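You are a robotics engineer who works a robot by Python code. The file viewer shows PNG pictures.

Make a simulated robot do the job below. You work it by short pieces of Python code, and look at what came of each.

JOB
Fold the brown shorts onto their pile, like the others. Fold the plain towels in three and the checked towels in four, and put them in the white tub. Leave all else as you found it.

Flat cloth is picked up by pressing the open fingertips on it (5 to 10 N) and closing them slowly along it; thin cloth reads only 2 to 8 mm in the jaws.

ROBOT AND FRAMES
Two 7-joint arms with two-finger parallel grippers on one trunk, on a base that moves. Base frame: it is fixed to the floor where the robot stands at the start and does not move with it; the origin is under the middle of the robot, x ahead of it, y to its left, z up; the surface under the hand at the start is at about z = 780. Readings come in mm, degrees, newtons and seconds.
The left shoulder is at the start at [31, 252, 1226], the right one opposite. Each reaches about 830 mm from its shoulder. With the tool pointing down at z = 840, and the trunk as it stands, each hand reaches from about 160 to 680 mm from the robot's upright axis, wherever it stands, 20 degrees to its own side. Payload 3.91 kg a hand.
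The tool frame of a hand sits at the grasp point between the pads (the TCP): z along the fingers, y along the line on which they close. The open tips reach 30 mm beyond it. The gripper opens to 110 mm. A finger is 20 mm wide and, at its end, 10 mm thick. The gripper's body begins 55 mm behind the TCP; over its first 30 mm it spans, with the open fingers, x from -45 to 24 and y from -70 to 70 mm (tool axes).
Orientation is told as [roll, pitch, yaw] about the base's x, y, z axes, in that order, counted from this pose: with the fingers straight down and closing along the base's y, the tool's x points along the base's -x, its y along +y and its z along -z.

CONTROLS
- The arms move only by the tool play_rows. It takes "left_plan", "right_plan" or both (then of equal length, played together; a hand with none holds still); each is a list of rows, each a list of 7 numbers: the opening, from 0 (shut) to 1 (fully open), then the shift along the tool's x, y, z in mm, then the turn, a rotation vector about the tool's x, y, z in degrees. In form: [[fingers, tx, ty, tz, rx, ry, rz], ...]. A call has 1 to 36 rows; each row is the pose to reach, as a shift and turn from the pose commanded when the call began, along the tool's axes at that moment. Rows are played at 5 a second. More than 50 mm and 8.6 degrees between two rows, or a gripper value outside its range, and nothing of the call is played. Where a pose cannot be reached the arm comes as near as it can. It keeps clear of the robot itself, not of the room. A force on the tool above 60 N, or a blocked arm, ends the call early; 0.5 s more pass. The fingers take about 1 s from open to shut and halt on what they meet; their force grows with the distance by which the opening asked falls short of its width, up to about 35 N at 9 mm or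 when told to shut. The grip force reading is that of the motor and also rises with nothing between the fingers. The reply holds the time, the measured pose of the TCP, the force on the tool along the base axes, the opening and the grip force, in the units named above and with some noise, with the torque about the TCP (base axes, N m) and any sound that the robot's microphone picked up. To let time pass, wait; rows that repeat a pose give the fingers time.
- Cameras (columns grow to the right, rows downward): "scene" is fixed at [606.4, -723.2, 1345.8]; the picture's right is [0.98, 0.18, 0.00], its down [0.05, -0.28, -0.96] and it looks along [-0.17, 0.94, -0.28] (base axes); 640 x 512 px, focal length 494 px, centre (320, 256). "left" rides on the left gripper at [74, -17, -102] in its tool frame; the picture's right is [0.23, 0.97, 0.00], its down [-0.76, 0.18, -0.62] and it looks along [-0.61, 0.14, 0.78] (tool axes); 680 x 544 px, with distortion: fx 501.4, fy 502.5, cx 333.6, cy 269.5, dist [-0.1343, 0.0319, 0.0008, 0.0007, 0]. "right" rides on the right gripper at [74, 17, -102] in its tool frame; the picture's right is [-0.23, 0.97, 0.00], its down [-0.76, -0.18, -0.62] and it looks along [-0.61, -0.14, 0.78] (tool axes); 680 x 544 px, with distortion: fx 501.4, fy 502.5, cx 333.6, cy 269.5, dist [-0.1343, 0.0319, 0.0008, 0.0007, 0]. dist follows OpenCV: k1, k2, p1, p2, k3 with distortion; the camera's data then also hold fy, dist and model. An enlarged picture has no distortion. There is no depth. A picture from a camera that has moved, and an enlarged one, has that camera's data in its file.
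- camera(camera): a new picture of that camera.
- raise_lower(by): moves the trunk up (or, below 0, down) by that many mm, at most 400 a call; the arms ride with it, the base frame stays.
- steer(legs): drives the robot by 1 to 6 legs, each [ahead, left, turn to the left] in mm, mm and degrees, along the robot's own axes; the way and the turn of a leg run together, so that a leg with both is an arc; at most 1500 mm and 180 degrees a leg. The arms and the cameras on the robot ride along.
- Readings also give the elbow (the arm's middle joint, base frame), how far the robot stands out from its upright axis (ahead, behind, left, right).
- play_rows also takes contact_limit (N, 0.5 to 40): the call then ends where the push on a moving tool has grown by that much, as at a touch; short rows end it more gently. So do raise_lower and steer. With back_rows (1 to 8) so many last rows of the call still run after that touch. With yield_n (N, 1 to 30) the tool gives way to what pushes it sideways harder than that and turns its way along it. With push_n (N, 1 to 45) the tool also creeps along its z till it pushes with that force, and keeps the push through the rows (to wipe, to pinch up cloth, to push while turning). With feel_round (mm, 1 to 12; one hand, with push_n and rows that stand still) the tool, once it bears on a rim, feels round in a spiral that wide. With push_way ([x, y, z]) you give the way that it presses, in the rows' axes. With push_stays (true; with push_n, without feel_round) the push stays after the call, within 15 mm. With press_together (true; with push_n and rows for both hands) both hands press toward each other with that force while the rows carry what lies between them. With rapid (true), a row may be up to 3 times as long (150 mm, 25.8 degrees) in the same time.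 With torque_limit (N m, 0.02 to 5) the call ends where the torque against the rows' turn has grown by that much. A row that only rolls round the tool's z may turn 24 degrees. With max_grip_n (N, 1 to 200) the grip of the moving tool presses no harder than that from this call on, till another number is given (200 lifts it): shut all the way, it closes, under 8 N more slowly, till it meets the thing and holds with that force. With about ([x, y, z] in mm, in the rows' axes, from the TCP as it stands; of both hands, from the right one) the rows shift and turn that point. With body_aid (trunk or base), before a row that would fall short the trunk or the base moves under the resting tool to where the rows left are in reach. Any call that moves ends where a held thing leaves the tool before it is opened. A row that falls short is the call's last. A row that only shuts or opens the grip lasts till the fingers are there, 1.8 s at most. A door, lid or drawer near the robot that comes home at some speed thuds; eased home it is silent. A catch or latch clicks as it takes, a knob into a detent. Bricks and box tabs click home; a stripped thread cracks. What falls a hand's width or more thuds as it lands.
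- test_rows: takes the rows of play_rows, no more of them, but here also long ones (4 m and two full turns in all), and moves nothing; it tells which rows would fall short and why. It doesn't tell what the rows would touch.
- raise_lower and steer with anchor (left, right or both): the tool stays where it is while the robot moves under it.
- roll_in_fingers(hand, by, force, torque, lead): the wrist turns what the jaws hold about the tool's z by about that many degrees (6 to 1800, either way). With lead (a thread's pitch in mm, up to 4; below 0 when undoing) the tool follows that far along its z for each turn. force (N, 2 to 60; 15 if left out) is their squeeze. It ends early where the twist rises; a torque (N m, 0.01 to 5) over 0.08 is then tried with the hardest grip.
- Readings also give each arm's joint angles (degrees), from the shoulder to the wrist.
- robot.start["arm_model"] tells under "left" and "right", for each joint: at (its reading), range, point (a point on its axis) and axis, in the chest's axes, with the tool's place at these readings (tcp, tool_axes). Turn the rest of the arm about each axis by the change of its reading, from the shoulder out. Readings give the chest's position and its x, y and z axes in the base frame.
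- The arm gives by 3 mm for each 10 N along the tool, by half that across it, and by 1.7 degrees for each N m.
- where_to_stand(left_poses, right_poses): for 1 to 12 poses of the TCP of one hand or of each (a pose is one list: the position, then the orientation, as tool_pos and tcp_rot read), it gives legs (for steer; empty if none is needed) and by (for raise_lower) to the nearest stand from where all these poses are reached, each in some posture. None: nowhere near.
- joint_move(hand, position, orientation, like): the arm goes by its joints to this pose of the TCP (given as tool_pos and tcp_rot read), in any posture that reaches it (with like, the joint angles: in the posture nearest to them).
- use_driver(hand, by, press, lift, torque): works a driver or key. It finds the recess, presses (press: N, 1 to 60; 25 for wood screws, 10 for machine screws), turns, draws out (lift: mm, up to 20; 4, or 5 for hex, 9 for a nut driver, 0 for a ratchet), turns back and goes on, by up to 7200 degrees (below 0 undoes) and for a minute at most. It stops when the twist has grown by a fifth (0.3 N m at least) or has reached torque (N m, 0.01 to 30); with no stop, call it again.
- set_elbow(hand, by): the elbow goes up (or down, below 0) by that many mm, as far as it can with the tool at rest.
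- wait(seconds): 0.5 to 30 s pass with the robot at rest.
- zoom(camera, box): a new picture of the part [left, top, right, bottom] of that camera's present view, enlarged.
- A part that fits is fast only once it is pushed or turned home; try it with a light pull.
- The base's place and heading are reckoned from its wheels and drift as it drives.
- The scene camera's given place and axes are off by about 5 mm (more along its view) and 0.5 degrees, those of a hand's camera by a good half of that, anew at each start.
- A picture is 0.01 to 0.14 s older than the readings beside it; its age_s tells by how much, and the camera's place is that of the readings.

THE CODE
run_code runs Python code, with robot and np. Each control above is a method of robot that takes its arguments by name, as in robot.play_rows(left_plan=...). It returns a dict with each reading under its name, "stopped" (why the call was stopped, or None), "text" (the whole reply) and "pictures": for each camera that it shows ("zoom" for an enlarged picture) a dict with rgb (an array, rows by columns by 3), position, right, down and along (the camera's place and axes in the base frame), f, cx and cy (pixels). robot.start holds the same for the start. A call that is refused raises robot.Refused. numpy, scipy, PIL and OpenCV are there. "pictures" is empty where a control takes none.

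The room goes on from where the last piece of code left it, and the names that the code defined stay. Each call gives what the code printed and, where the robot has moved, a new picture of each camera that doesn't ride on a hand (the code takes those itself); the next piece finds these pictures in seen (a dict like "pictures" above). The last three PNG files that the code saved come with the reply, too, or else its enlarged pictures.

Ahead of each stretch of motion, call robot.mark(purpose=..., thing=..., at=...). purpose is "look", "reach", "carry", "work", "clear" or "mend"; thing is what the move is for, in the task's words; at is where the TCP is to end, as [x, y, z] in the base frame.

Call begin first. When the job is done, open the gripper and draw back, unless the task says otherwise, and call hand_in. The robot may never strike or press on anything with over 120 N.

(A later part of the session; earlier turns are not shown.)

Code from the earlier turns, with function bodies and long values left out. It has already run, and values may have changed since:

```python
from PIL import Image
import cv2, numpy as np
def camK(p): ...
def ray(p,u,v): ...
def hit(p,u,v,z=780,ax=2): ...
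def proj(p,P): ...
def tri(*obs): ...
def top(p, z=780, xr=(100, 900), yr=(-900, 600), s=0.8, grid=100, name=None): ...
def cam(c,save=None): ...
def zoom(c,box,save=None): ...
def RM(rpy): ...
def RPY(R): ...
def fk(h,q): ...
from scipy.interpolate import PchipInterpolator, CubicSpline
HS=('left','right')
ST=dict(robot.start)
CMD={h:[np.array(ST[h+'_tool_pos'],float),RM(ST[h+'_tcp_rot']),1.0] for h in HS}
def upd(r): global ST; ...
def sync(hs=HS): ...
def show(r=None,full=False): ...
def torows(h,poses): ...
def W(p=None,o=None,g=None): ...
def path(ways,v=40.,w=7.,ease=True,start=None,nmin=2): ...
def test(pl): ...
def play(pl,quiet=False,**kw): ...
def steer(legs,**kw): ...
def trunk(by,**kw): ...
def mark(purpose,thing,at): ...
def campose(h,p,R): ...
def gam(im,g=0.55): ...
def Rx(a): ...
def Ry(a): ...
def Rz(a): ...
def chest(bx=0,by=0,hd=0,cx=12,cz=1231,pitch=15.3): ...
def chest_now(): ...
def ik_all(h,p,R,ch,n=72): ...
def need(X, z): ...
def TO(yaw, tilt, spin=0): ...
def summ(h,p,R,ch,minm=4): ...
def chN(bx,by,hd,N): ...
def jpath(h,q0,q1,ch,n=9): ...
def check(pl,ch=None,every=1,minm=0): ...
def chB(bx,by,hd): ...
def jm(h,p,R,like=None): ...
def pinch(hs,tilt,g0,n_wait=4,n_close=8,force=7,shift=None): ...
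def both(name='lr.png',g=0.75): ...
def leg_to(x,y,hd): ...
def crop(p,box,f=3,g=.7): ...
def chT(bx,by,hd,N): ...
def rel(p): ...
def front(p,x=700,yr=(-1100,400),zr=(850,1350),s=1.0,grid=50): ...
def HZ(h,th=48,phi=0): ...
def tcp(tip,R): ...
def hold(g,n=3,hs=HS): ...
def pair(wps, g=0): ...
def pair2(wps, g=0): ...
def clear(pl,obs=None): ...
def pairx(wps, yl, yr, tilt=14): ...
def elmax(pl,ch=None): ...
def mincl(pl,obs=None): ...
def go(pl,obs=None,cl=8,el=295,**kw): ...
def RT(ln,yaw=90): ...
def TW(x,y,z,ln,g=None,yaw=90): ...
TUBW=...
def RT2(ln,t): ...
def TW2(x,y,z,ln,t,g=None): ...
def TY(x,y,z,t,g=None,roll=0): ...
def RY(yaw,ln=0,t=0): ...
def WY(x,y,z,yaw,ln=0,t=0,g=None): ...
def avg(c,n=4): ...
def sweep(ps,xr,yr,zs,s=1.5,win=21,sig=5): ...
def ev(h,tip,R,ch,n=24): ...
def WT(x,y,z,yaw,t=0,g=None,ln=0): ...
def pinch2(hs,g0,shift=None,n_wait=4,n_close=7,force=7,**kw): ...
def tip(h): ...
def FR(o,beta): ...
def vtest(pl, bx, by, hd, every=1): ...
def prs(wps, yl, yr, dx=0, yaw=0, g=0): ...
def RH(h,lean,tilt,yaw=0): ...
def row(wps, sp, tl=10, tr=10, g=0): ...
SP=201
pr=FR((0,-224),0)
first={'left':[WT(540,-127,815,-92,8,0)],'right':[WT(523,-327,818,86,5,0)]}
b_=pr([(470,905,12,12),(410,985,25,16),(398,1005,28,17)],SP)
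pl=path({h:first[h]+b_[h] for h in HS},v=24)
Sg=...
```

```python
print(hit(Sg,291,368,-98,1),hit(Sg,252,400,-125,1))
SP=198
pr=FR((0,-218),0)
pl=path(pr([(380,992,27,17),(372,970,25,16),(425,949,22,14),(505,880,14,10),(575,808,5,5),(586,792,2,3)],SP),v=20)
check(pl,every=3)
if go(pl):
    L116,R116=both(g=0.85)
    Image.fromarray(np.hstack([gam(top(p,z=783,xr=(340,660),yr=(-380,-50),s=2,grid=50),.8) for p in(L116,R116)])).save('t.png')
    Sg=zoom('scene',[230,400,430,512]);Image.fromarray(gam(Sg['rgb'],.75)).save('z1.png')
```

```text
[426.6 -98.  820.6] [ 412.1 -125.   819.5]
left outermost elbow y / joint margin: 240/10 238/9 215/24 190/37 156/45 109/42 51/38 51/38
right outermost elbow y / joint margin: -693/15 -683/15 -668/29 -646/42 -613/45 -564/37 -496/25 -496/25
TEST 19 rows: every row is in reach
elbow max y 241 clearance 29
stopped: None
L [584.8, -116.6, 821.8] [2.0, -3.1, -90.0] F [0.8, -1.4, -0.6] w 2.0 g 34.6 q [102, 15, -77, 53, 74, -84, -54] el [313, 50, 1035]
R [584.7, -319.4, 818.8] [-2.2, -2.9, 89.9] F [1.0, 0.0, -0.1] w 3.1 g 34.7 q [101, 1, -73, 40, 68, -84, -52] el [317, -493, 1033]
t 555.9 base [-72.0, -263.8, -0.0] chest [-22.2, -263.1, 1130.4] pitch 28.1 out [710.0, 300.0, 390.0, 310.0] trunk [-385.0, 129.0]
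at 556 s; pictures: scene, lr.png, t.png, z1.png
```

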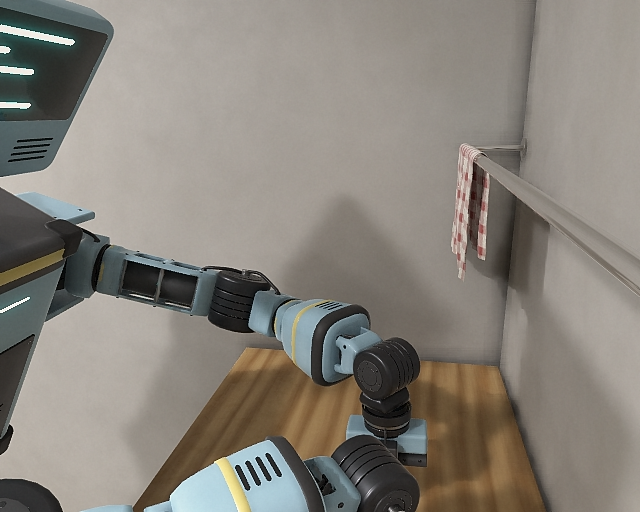

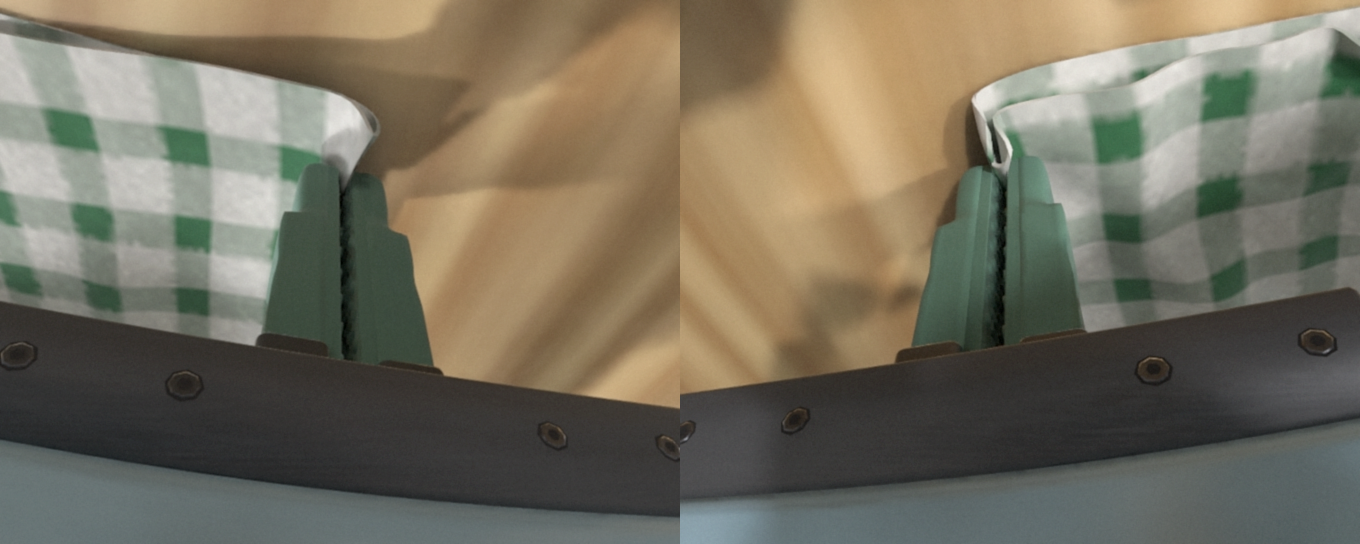

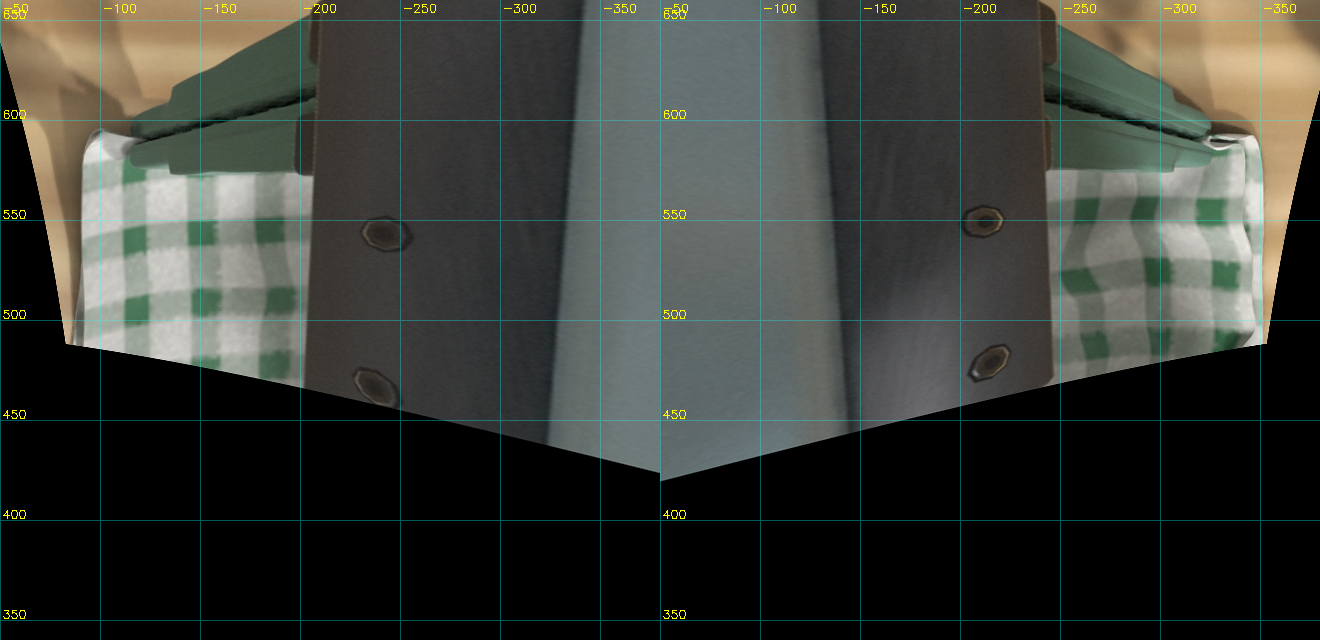

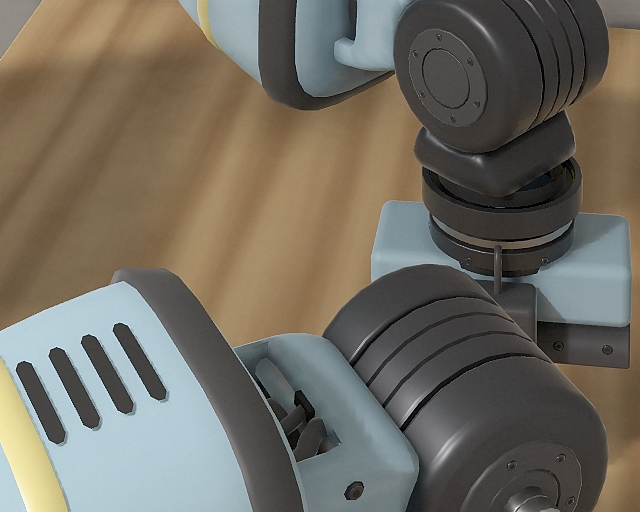

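```python
pl=path(pr([(596,790,4,3,0),(600,791,4,3,0.12),(606,793,4,3,0.25),(600,830,4,4,0.3)],SP),v=12,ease=False)
pl_b=path({'left':[WT(490,-120,895,-100,10,0.35)],'right':[WT(470,-335,900,80,10,0.35)]},v=32,start={h:pl[h][-1] for h in HS})
al={h:pl[h]+pl_b[h] for h in HS}
mark('clear','green checked towel',[470,-340,930])
if go(al):
    L117,R117=both(g=0.85)
    Image.fromarray(np.hstack([gam(top(p,z=783,xr=(340,660),yr=(-380,-50),s=2,grid=50),.8) for p in(L117,R117)])).save('t.png')
```

```text
TEST 13 rows: every row is in reach
elbow max y 146 clearance 26
stopped: None
L [491.3, -114.2, 924.3] [-0.2, -9.9, -99.8] F [1.1, -1.2, -1.0] w 37.4 g 0.0 q [105, 32, -71, 87, 85, -94, -47] el [288, 139, 1061]
R [468.8, -341.2, 925.9] [-0.2, -9.9, 80.0] F [1.1, -0.4, -0.3] w 38.1 g 0.0 q [100, 24, -66, 92, 77, -97, -17] el [300, -624, 1036]
t 559.1 base [-72.0, -263.8, -0.0] chest [-21.9, -263.1, 1130.2] pitch 28.2 out [630.0, 300.0, 480.0, 430.0] trunk [-385.0, 129.0]
at 559 s; pictures: scene, lr.png, t.png
```

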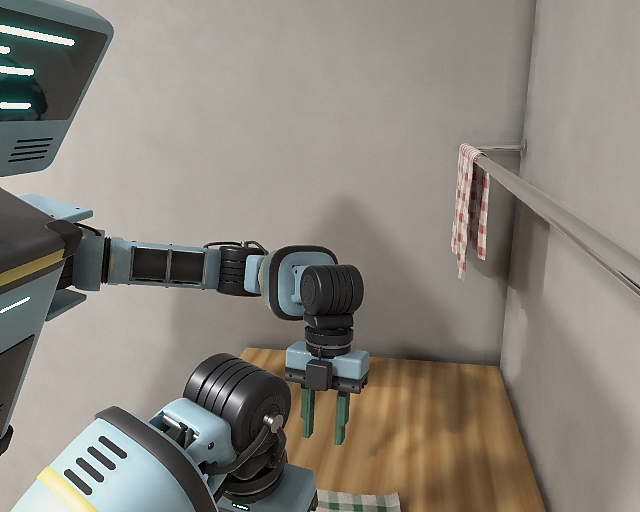

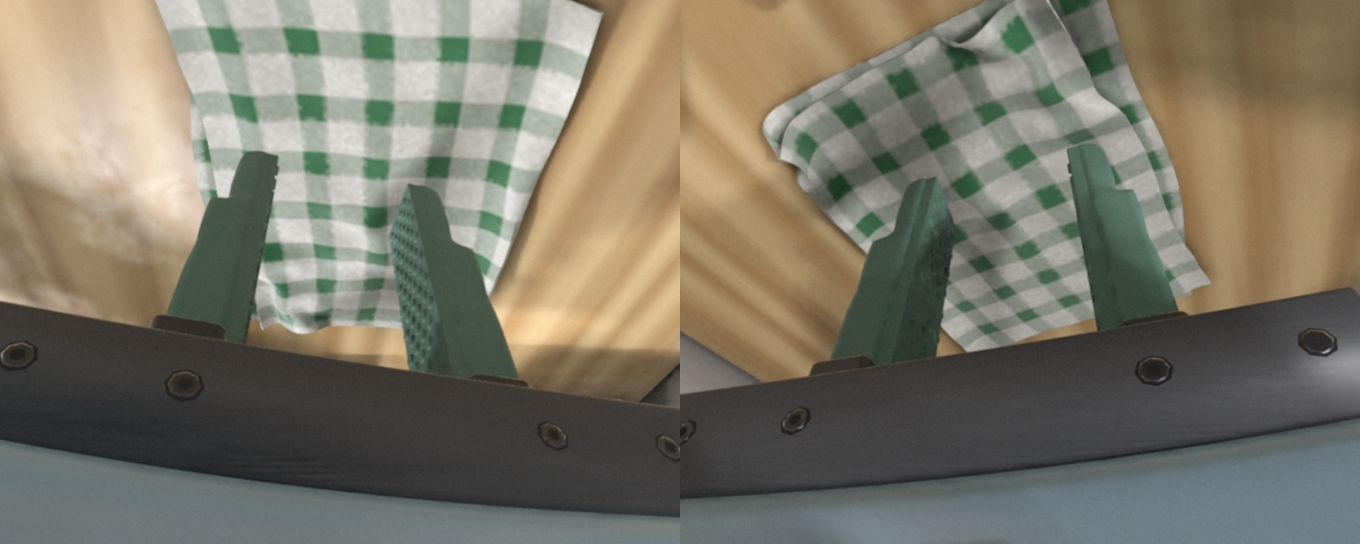

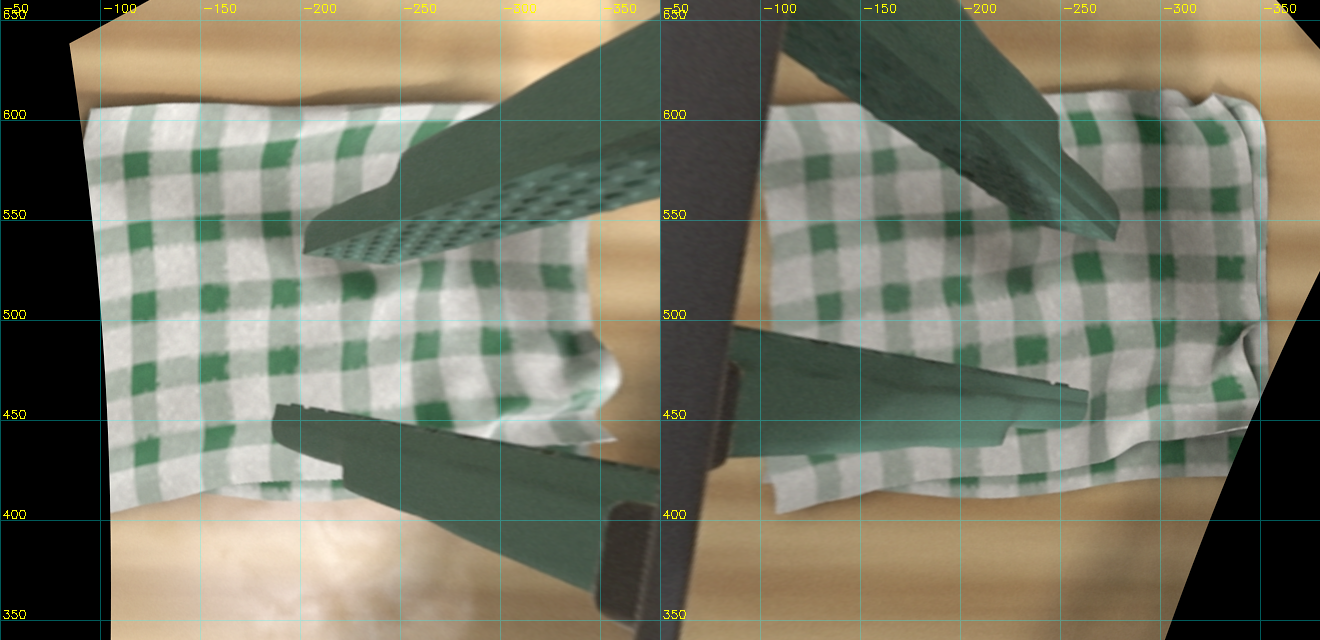

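```python
mark('reach','green checked towel',[419,-226,812])
pl=path({'left':[WT(490,-150,885,-135,10,0.4),WT(486,-218,860,-178,10,0.4)],
         'right':[WT(380,-320,885,42,10,0.4),WT(306,-226,860,2,10,0.4)]},v=36)
check(pl,every=3)
if go(pl):
    steer([leg_to(43,-262,0)])
    L118,R118=both(g=0.85)
    Image.fromarray(np.hstack([gam(top(L118,z=785,xr=(500,640),yr=(-360,-80),s=2.4,grid=20),.8),gam(top(R118,z=784,xr=(380,520),yr=(-360,-80),s=2.4,grid=20),.8)])).save('t.png')
```

```text
left outermost elbow y / joint margin: 144/41 126/38 101/36 67/35 27/32 20/32
right outermost elbow y / joint margin: -642/41 -655/37 -647/28 -607/25 -541/29 -530/30
TEST 14 rows: every row is in reach
elbow max y 144 clearance 86
stopped: None
L [492.0, -217.5, 889.2] [0.2, -10.3, -178.0] F [1.6, -1.5, -1.3] w 43.5 g 0.0 q [107, 10, -79, 66, 85, -99, -123] el [323, 17, 1062]
R [300.7, -226.7, 885.6] [-0.2, -10.1, 1.8] F [0.6, -0.9, 0.4] w 43.2 g 0.0 q [104, 8, -86, 114, 68, -100, 102] el [320, -530, 1041]
t 562.4 base [-72.0, -263.8, -0.0] chest [-22.1, -263.0, 1130.5] pitch 28.1 out [680.0, 300.0, 350.0, 320.0] trunk [-385.0, 129.0]
stopped: None
L [608.2, -214.4, 889.1] [0.2, -10.3, -177.8] F [1.8, -1.8, -1.1] w 43.5 g 0.0 q [107, 10, -79, 66, 85, -99, -122] el [438, 20, 1063]
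R [416.1, -224.1, 885.4] [-0.1, -10.0, 2.0] F [1.3, -0.5, 0.1] w 43.2 g 0.0 q [104, 8, -86, 114, 68, -100, 102] el [435, -527, 1041]
t 563.9 base [44.0, -260.6, 0.0] chest [94.1, -260.5, 1130.5] pitch 28.2 out [680.0, 300.0, 350.0, 320.0] trunk [-385.0, 129.0]
at 564 s; pictures: scene, lr.png, t.png
```

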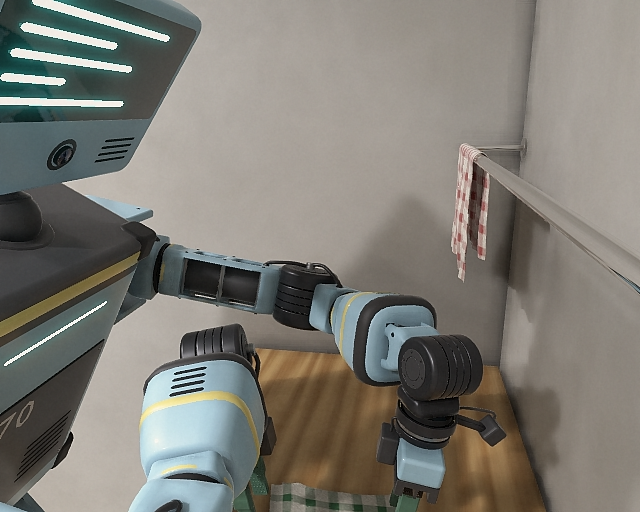

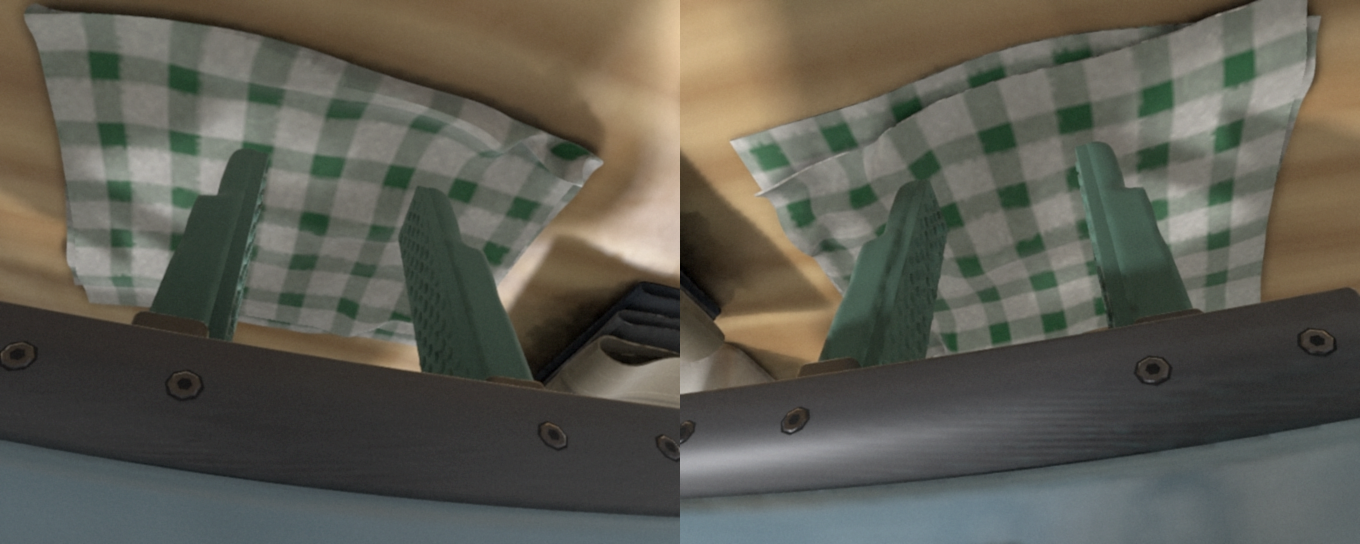

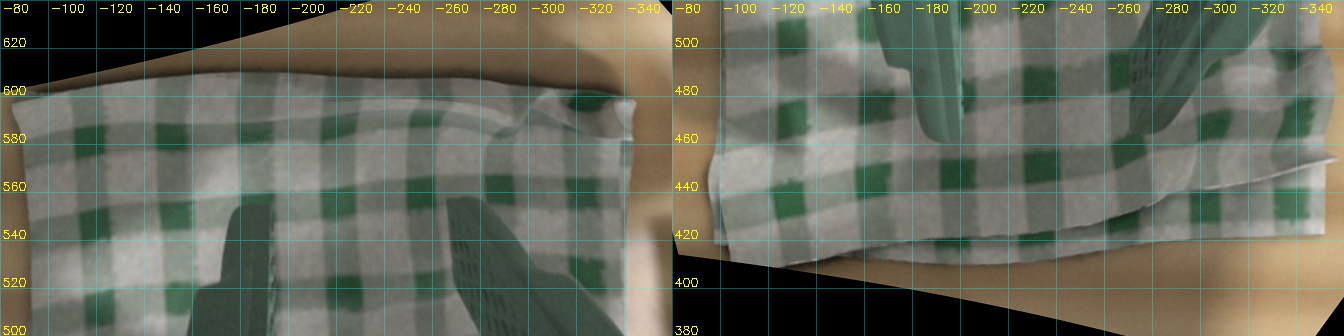

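```python
pl=path({'left':[WT(597,-215,795,-178,10,0.4)],'right':[WT(424,-225.5,795,2,10,0.4)]},v=25)
if go(pl,quiet=True):
    mark('work','green checked towel',[419,-226,960])
    pinch2(['left','right'],0.4,n_wait=5,n_close=9,force=8)
    L119,R119=both(g=0.85);print(tip('left'),tip('right'))
```

```text
TEST 3 rows: every row is in reach
elbow max y 22 clearance 93
stopped: None
L [601.2, -215.7, 809.8] [-0.2, -10.1, -178.2] F [1.1, -1.7, 8.4] w 2.0 g 34.9 q [100, 9, -81, 63, 79, -93, -125] el [429, 13, 1021]
R [418.8, -225.5, 812.8] [0.2, -10.2, 2.0] F [1.8, -1.5, 9.0] w 2.4 g 23.1 q [97, 9, -93, 111, 58, -93, 100] el [422, -534, 1000]
t 572.1 base [44.4, -260.6, 0.0] chest [92.7, -260.6, 1130.6] pitch 28.1 out [680.0, 300.0, 350.0, 330.0] trunk [-385.0, 129.0]
[ 596.  -215.9  780.3] [ 424.  -225.3  783.3]
at 572 s; pictures: scene, lr.png
```

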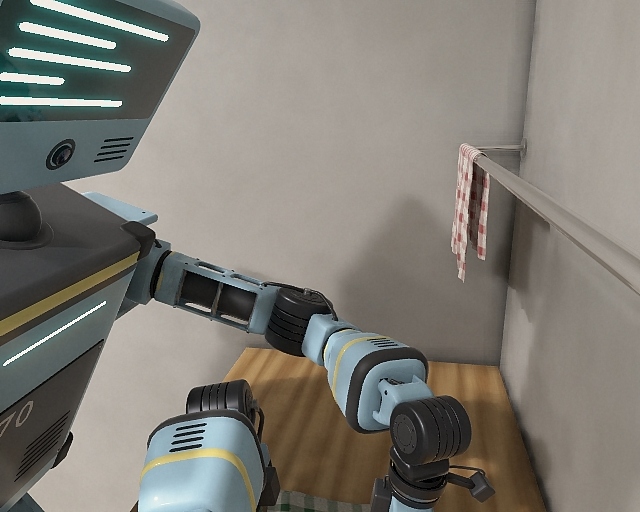

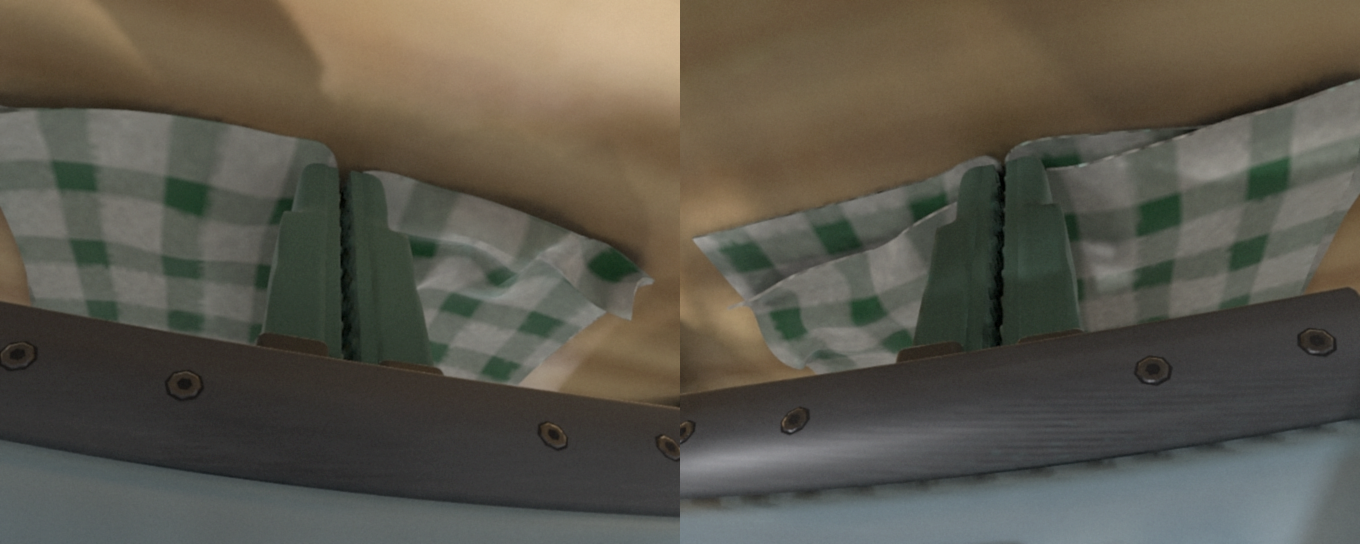

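```python
pl=path({'left':[WT(596,-215.8,822,-178,10,0)],'right':[WT(424.5,-225.3,825,2,10,0)]},v=15)
if go(pl):
    L120,R120=both(g=0.85)
    Z2=zoom('right',[220,60,440,236]);Z1=zoom('left',[230,60,450,236]);Image.fromarray(np.hstack([gam(Z1['rgb'],.8),gam(Z2['rgb'],.7)])).save('z1.png')
```

```text
TEST 3 rows: every row is in reach
elbow max y 22 clearance 92
!! off left 4.6 0.3
stopped: None
L [601.2, -214.9, 847.0] [-0.2, -10.2, -178.1] F [1.5, -1.7, -1.7] w 2.0 g 34.7 q [102, 10, -79, 66, 81, -97, -123] el [433, 19, 1037]
R [419.3, -225.9, 851.3] [0.1, -10.0, 2.0] F [1.3, -0.6, -0.2] w 2.4 g 22.2 q [100, 9, -89, 113, 63, -97, 100] el [428, -533, 1017]
t 573.2 base [44.4, -260.6, 0.0] chest [93.8, -260.5, 1130.7] pitch 28.1 out [680.0, 300.0, 350.0, 330.0] trunk [-385.0, 129.0]
at 573 s; pictures: scene, lr.png, z1.png
```

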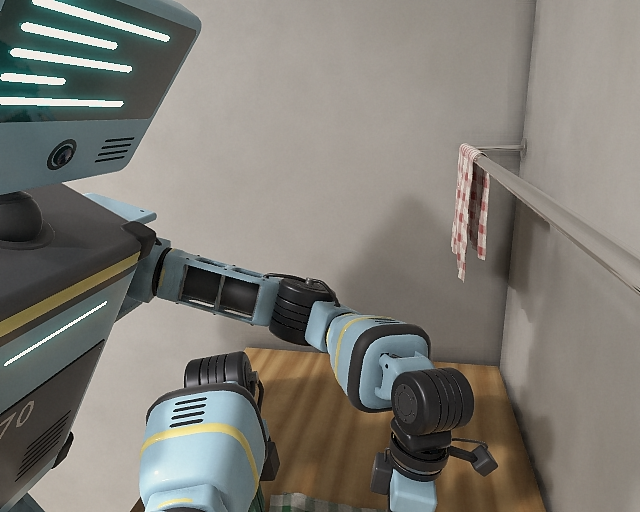

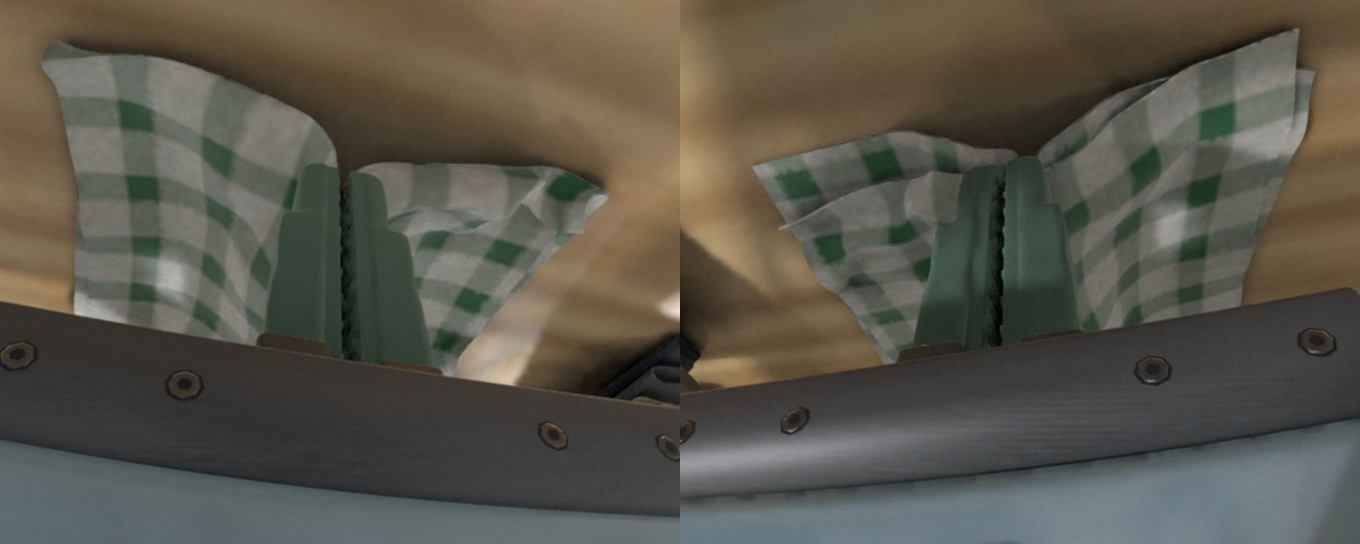

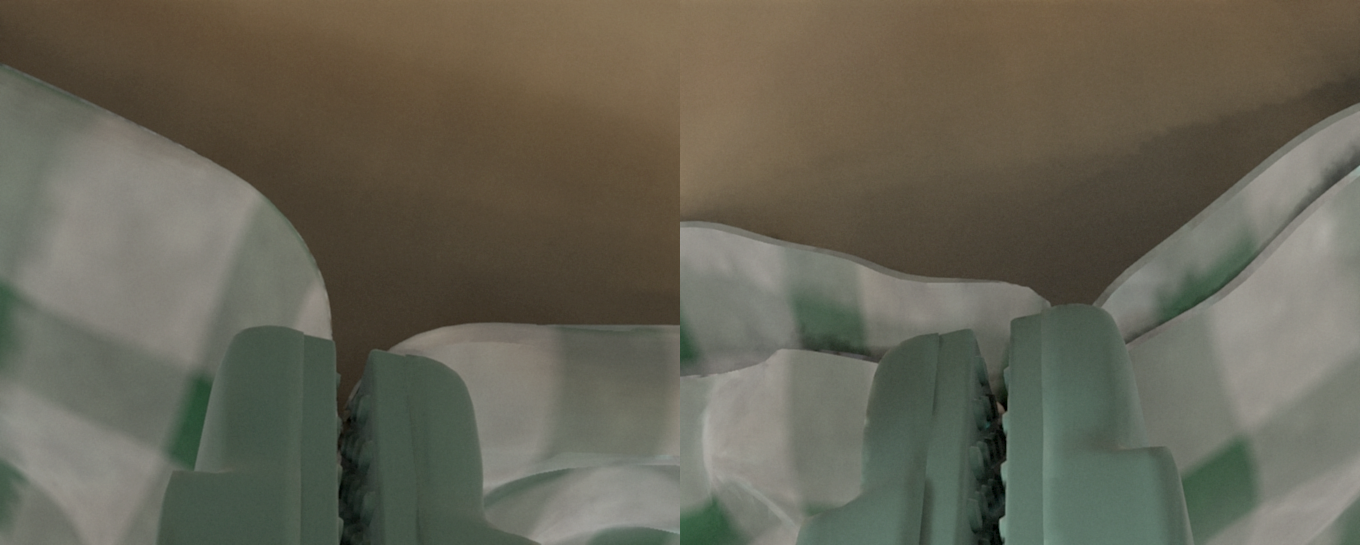

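```python
pl=path({'left':[WT(596,-215.8,900,-178,10,0),WT(596,-215.8,1020,-178,6,0)],'right':[WT(424.5,-225.3,903,2,10,0),WT(424.5,-225.3,1023,2,14,0)]},v=24)
check(pl,every=3)
mark('carry','folded green towel',[620,-730,855])
if go(pl):
    L121,R121=both(g=0.85)
    Sg=zoom('scene',[210,370,430,512]);Image.fromarray(gam(Sg['rgb'],.75)).save('z1.png')
```

```text
left outermost elbow y / joint margin: 23/31 28/32 29/31 29/26 28/25
right outermost elbow y / joint margin: -531/30 -530/29 -529/29 -531/25 -531/25
TEST 11 rows: every row is in reach
elbow max y 29 clearance 123
stopped: None
L [598.6, -214.8, 1049.2] [0.2, -6.0, -178.1] F [0.8, -1.6, -1.8] w 2.0 g 34.6 q [127, 12, -84, 70, 101, -104, -118] el [438, 30, 1178]
R [416.9, -225.8, 1048.6] [-0.1, -13.9, 2.1] F [1.4, -0.5, -0.2] w 2.4 g 21.8 q [131, 8, -81, 114, 92, -98, 104] el [436, -527, 1199]
t 575.9 base [44.4, -260.6, 0.0] chest [93.8, -260.5, 1131.0] pitch 28.1 out [670.0, 300.0, 360.0, 330.0] trunk [-385.0, 129.0]
at 577 s; pictures: scene, lr.png, z1.png
```

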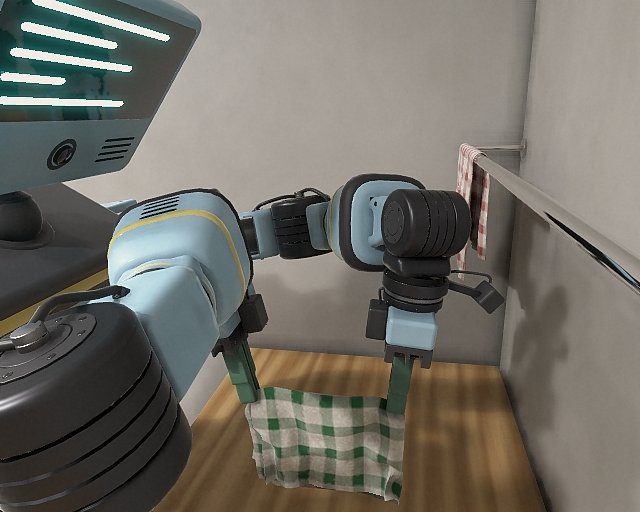

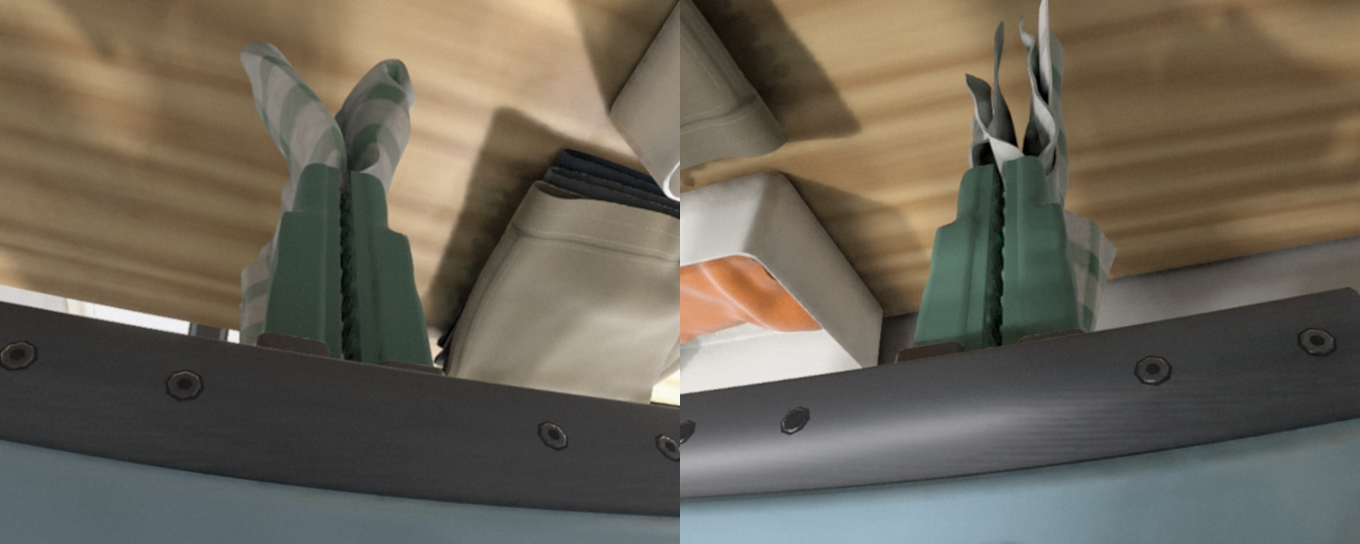

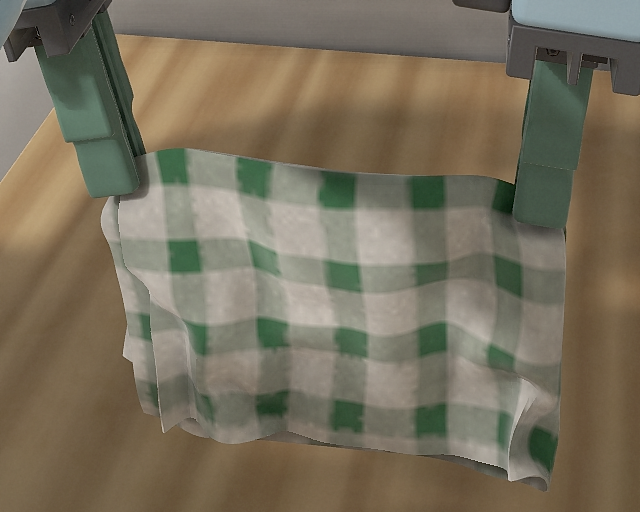

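```python
print(hit(Sg,350,443,-228,1),hit(Sg,547,488,-240,1),hit(Sg,163,431,-235,1))
def row2(wps,sp,g=0):
    # (x,y,z of the left tip, direction to the right tip, dz of the right, (leanL,tiltL),(leanR,tiltR)[,g])
    out={'left':[],'right':[]}
    for w in wps:
        x,y,z,th,dz,ol,orr=w[:7];gg=w[7] if len(w)>7 else g
        Rb=Rz(np.radians(th+90));s=np.sqrt(sp*sp-dz*dz)
        for h,P,a,o in(('left',np.array([x,y,z]),-90,ol),('right',np.array([x,y,z+dz])+Rb@[0,-s,0],90,orr)):
            R=Rb@Ry(np.radians(-o[0]))@TO(a,o[1]);out[h].append(W(tcp(P,R),R,gg))
    return out
bp=(52,-255,-19);ch=chB(*bp);b=ST['robot x, y, heading']
Rr=Rz(np.radians(bp[2]-b[2]))
st={h:(Rr@(CMD[h][0]-[b[0],b[1],0])+[bp[0],bp[1],0],Rr@CMD[h][1],0) for h in HS}
print({h:(st[h][0]+30*st[h][1][:,2]).round() for h in HS})
SP=171.5
wA=[(600,-440,1025,205,0,(8,10),(8,12)),(655,-510,1025,245,-5,(22,22),(22,8)),(715,-552,1000,268,-10,(36,32),(36,6)),(742,-556,958,270,-15,(40,34),(40,5))]
wB=[(742,-556,940,270,-15,(40,34),(40,5)),(700,-556,925,270,-16,(33,30),(33,5)),(660,-556,888,270,-18,(24,26),(24,5)),(626,-556,848,270,-22,(15,22),(14,5))]
plA=path(row2(wA,SP),v=26,start=st);plB=path(row2(wB,SP),v=16,start={h:plA[h][-1] for h in HS})
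al={h:plA[h]+plB[h] for h in HS};check(al,ch,every=3);clear(al,TUBW);r=vtest(al,*bp)
print('spacing',[round(np.linalg.norm((a[0]+30*a[1][:,2])-(c[0]+30*c[1][:,2]))) for a,c in zip(al['left'],al['right'])])
```

```text
[ 527.5 -228.   899. ] [ 610.2 -240.   900.9] [ 447.5 -235.   898.4]
{'left': array([ 588., -392., 1020.]), 'right': array([ 423., -345., 1023.])}
left outermost elbow y / joint margin: -107/25 -109/28 -108/30 -108/35 -109/35 -113/34 -127/32 -140/30 -143/29 -146/29 -154/27 -164/25 -174/23 -174/23
right outermost elbow y / joint margin: -646/26 -715/24 -765/24 -790/27 -796/32 -789/37 -771/46 -743/52 -731/49 -745/52 -759/54 -760/53 -755/48 -755/48
left clearance {'near': (21, 36), 'far': (75, 25), 'l': (25, 36), 'r': (205, 36), 'pile': (68, 36), 'bodyz': (897, 36)}
right clearance {'near': (16, 36), 'far': (68, 25), 'l': (182, 5), 'r': (19, 36), 'pile': (62, 36), 'bodyz': (889, 36)}
TEST 38 rows: every row is in reach
spacing [169, 166, 163, 163, 164, 166, 170, 173, 175, 175, 174, 173, 172, 172, 171, 171, 171, 171, 171, 171, 171, 171, 171, 171, 171, 171, 172, 172, 171, 172, 172, 171, 172, 171, 171, 171, 172]
at 577 s; pictures: scene
```

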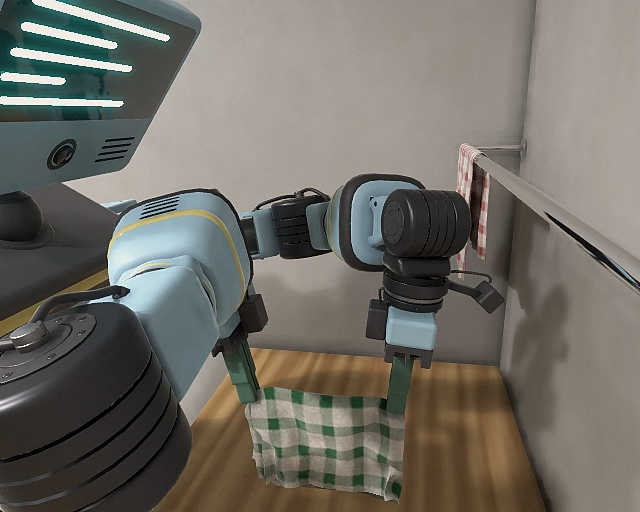

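```python
def dense(wps,k=4):
    A=np.array([[w[0],w[1],w[2],w[3],w[4],*w[5],*w[6]] for w in wps],float)
    d=np.r_[0,np.cumsum(np.maximum(np.linalg.norm(np.diff(A[:,:3],axis=0),axis=1)+3*np.abs(np.diff(A[:,3])),1))]
    f=PchipInterpolator(d,A);ts=np.concatenate([np.linspace(d[i],d[i+1],k+1)[1:] for i in range(len(d)-1)])
    return [(*a[:5],(a[5],a[6]),(a[7],a[8])) for a in f(ts)]
steer([leg_to(*bp)])
tl,tr=tip('left'),tip('right');v=tr-tl;th0=np.degrees(np.arctan2(v[1],v[0]))%360;print(tl,tr,th0)
wA=[(tl[0],tl[1],tl[2],th0,v[2],(0,6),(0,14)),(602,-440,1027,205,0,(8,10),(8,12)),(657,-510,1027,245,-5,(22,22),(22,8)),(715,-552,1003,268,-10,(36,32),(36,6)),(742,-556,970,270,-15,(40,34),(40,5))]
plA=path(row2(dense(wA),SP),v=24,w=6)
print('spacing',[round(np.linalg.norm((a[0]+30*a[1][:,2])-(c[0]+30*c[1][:,2]))) for a,c in zip(plA['left'],plA['right'])])
if go(plA,obs=TUBW):
    L122,R122=both(g=0.8)
```

```text
stopped: None
L [590.8, -391.9, 1049.3] [0.2, -6.0, 163.1] F [0.4, -1.9, -1.6] w 2.0 g 34.6 q [127, 12, -84, 70, 101, -104, -118] el [518, -108, 1178]
R [414.9, -343.5, 1048.7] [-0.1, -13.9, -16.8] F [1.0, -1.1, -0.1] w 2.0 g 21.6 q [131, 8, -81, 114, 92, -98, 104] el [336, -635, 1199]
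t 579.1 base [50.0, -255.3, -18.9] chest [98.2, -271.7, 1131.0] pitch 28.1 out [670.0, 300.0, 360.0, 330.0] trunk [-386.0, 129.0]
[ 587.8 -391.1 1019.5] [ 421.8 -345.6 1019.6] 164.68487311471313
spacing [172, 172, 171, 171, 172, 172, 172, 171, 172, 171, 172, 172, 172, 172, 171, 171, 171, 172, 171, 172, 172, 171, 172, 172, 171, 171]
TEST 26 rows: every row is in reach
elbow max y -107 clearance 71
stopped: None
L [725.2, -539.2, 989.0] [45.5, -25.6, -113.6] F [0.2, -1.9, -1.3] w 2.0 g 34.9 q [117, 6, -91, 61, 59, -46, -15] el [513, -145, 1116]
R [722.8, -729.7, 978.1] [-40.2, -3.6, 93.0] F [0.8, -0.1, -0.3] w 2.4 g 22.0 q [112, 24, -73, 46, 80, -56, -92] el [294, -723, 1096]
t 585.2 base [50.0, -255.3, -18.9] chest [97.8, -271.5, 1131.8] pitch 28.0 out [820.0, 300.0, 320.0, 430.0] trunk [-386.0, 129.0]
at 586 s; pictures: scene, lr.png
```

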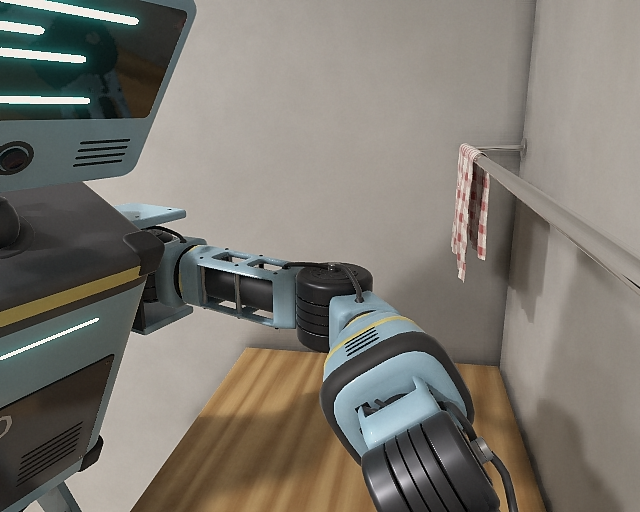

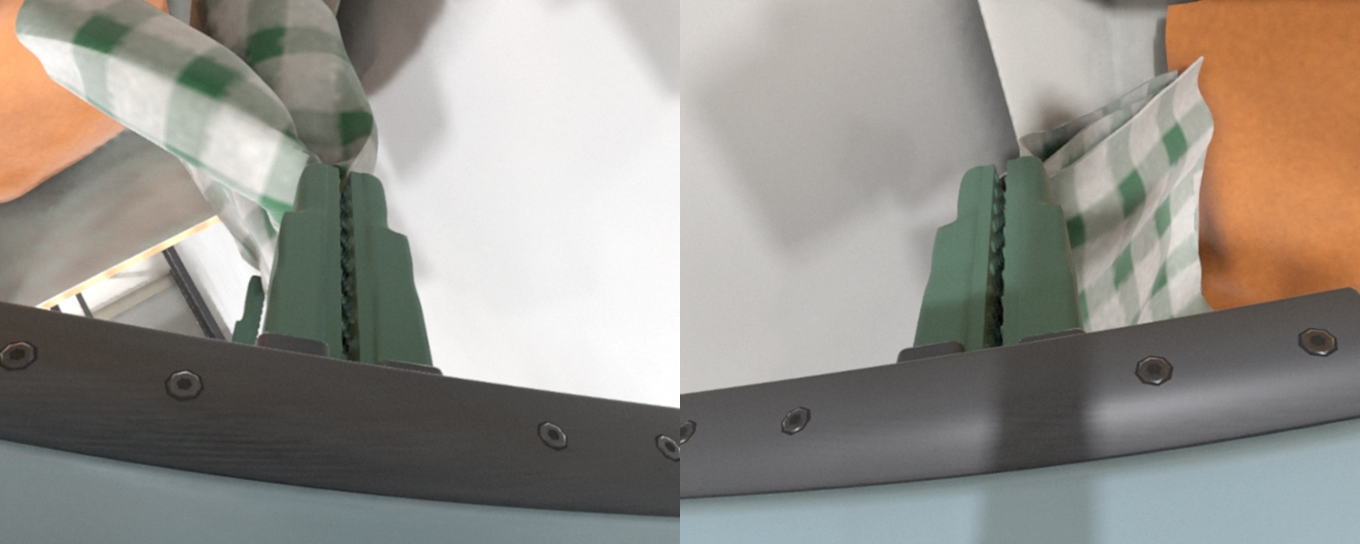

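```python
print('orange far right corner',hit(R122,488,5,812),'far edge',hit(R122,487,60,812))
for y in(-725,-735,-745): print(y,hit(R122,523,57,y,1),hit(R122,498,70,y,1))
for y in(-535,-545,-555): print(y,hit(L122,18,25,y,1),hit(L122,50,78,y,1))
for z in(850,860,870): print(z,hit(L122,18,25,z),hit(R122,523,57,z),hit(R122,522,280,z))
Image.fromarray(np.hstack([gam(top(p,z=818,xr=(600,820),yr=(-800,-480),s=2,grid=50),.8) for p in(L122,R122)])).save('t.png')
```

```text
orange far right corner [ 761.5 -732.8  812. ] far edge [ 763.5 -705.3  812. ]
-725 [ 729.1 -725.   848.7] [ 733.6 -725.   862.6]
-735 [ 719.7 -735.   871. ] [ 723.7 -735.   883.3]
-745 [ 710.4 -745.   893.3] [ 713.8 -745.   904. ]
-535 [ 682.4 -535.   893.8] [ 683.8 -535.   914.3]
-545 [ 682.3 -545.   883.5] [ 683.8 -545.   905.8]
-555 [ 682.1 -555.   873.2] [ 683.7 -555.   897.3]
850 [ 681.8 -577.5  850. ] [ 728.5 -725.6  850. ] [ 727.1 -598.   850. ]
860 [ 681.9 -567.8  860. ] [ 724.3 -730.1  860. ] [ 723.  -609.2  860. ]
870 [ 682.1 -558.1  870. ] [ 720.2 -734.5  870. ] [ 718.9 -620.4  870. ]
at 586 s; pictures: t.png
```

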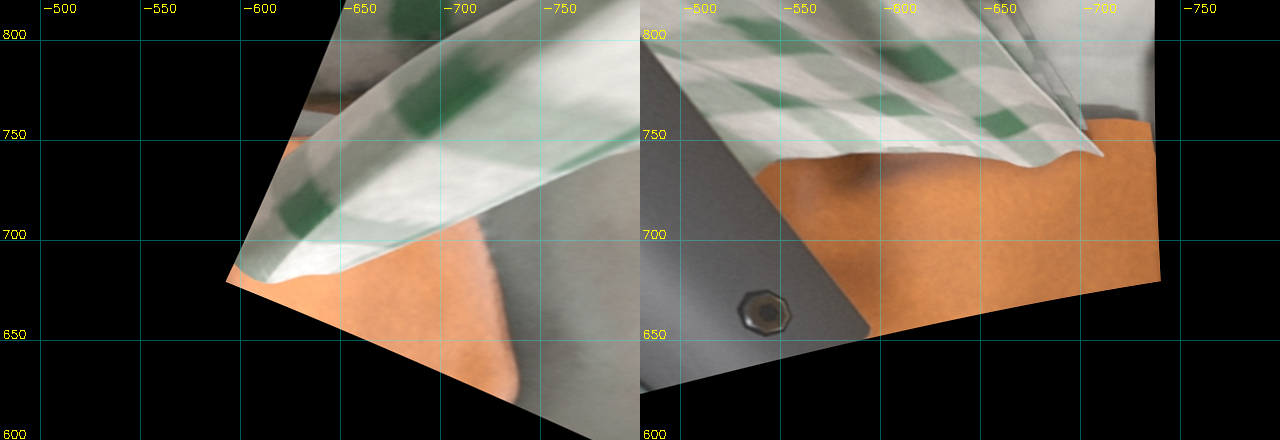

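```python
pl=path(row2(dense([(742,-556,970,270,-15,(40,34),(40,5)),(752,-548,964,270,-17,(52,10),(44,3))],3),SP),v=16,w=6)
check(pl,every=1)
if go(pl,obs=TUBW):
    L123,R123=both(g=0.8)
```

```text
left outermost elbow y / joint margin: -150/28 -159/26 -171/24 -185/21 -200/18 -213/16 -220/14
right outermost elbow y / joint margin: -726/48 -726/48 -727/48 -727/49 -728/49 -728/49 -728/49
TEST 7 rows: every row is in reach
elbow max y -150 clearance 68
stopped: None
L [728.3, -542.8, 982.8] [52.3, -6.2, -97.7] F [0.1, -1.1, -0.3] w 2.0 g 35.4 q [121, -9, -102, 48, 48, -64, -4] el [475, -222, 1131]
R [730.6, -720.1, 968.5] [-44.2, -2.2, 92.1] F [0.8, -0.4, -0.5] w 2.4 g 21.7 q [111, 26, -77, 50, 78, -50, -86] el [290, -727, 1090]
t 587.7 base [50.0, -255.3, -18.9] chest [98.0, -271.6, 1130.9] pitch 28.1 out [820.0, 300.0, 320.0, 440.0] trunk [-386.0, 129.0]
at 588 s; pictures: scene, lr.png
```

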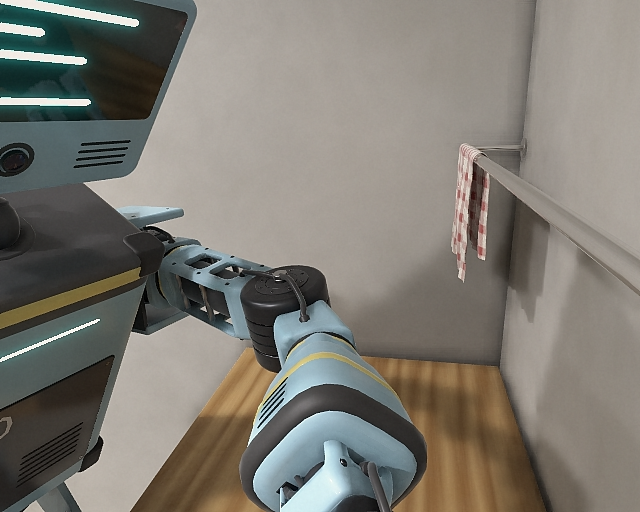

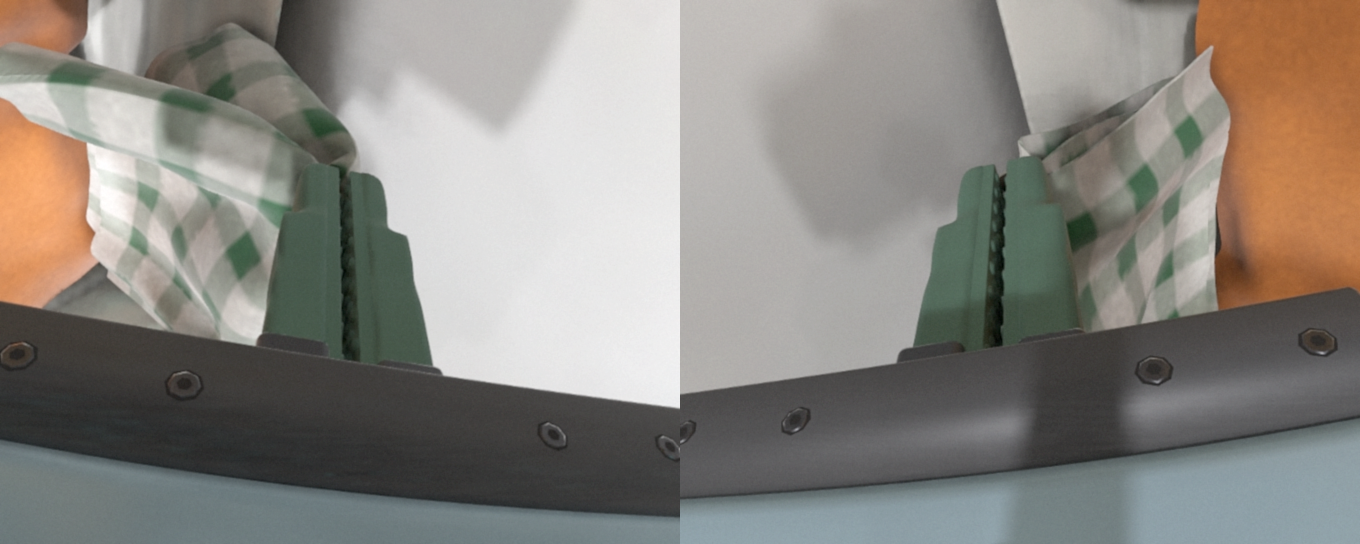

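```python
tl=tip('left');print(tl,tip('right'))
for y in(-535,-545,-555,-565):
    a=hit(L123,0,62,y,1);c=hit(L123,150,72,y,1);d_=hit(L123,232,24,y,1);print(y,a.round(),round(np.linalg.norm(a-tl)),c.round(),round(np.linalg.norm(c-tl)),d_.round())
for z in(845,855,865): print(z,hit(R123,532,46,z),hit(R123,538,280,z),hit(L123,88,200,z))
```

```text
[ 752. -548.  964.] [ 752.  -718.7  947. ]
-535 [ 698. -535.  874.] 106 [ 732. -535.  902.] 67 [ 779. -535.  886.]
-545 [ 704. -545.  856.] 119 [ 742. -545.  887.] 78 [ 795. -545.  869.]
-555 [ 710. -555.  837.] 134 [ 753. -555.  872.] 93 [ 811. -555.  853.]
-565 [ 716. -565.  819.] 150 [ 763. -565.  857.] 109 [ 827. -565.  836.]
845 [ 739.6 -725.5  845. ] [ 734. -603.  845.] [ 732.8 -630.3  845. ]
855 [ 734.7 -729.5  855. ] [ 729.4 -613.8  855. ] [ 728.1 -620.4  855. ]
865 [ 729.8 -733.6  865. ] [ 724.9 -624.5  865. ] [ 723.4 -610.5  865. ]
at 588 s; pictures: none, as the robot has not moved
```

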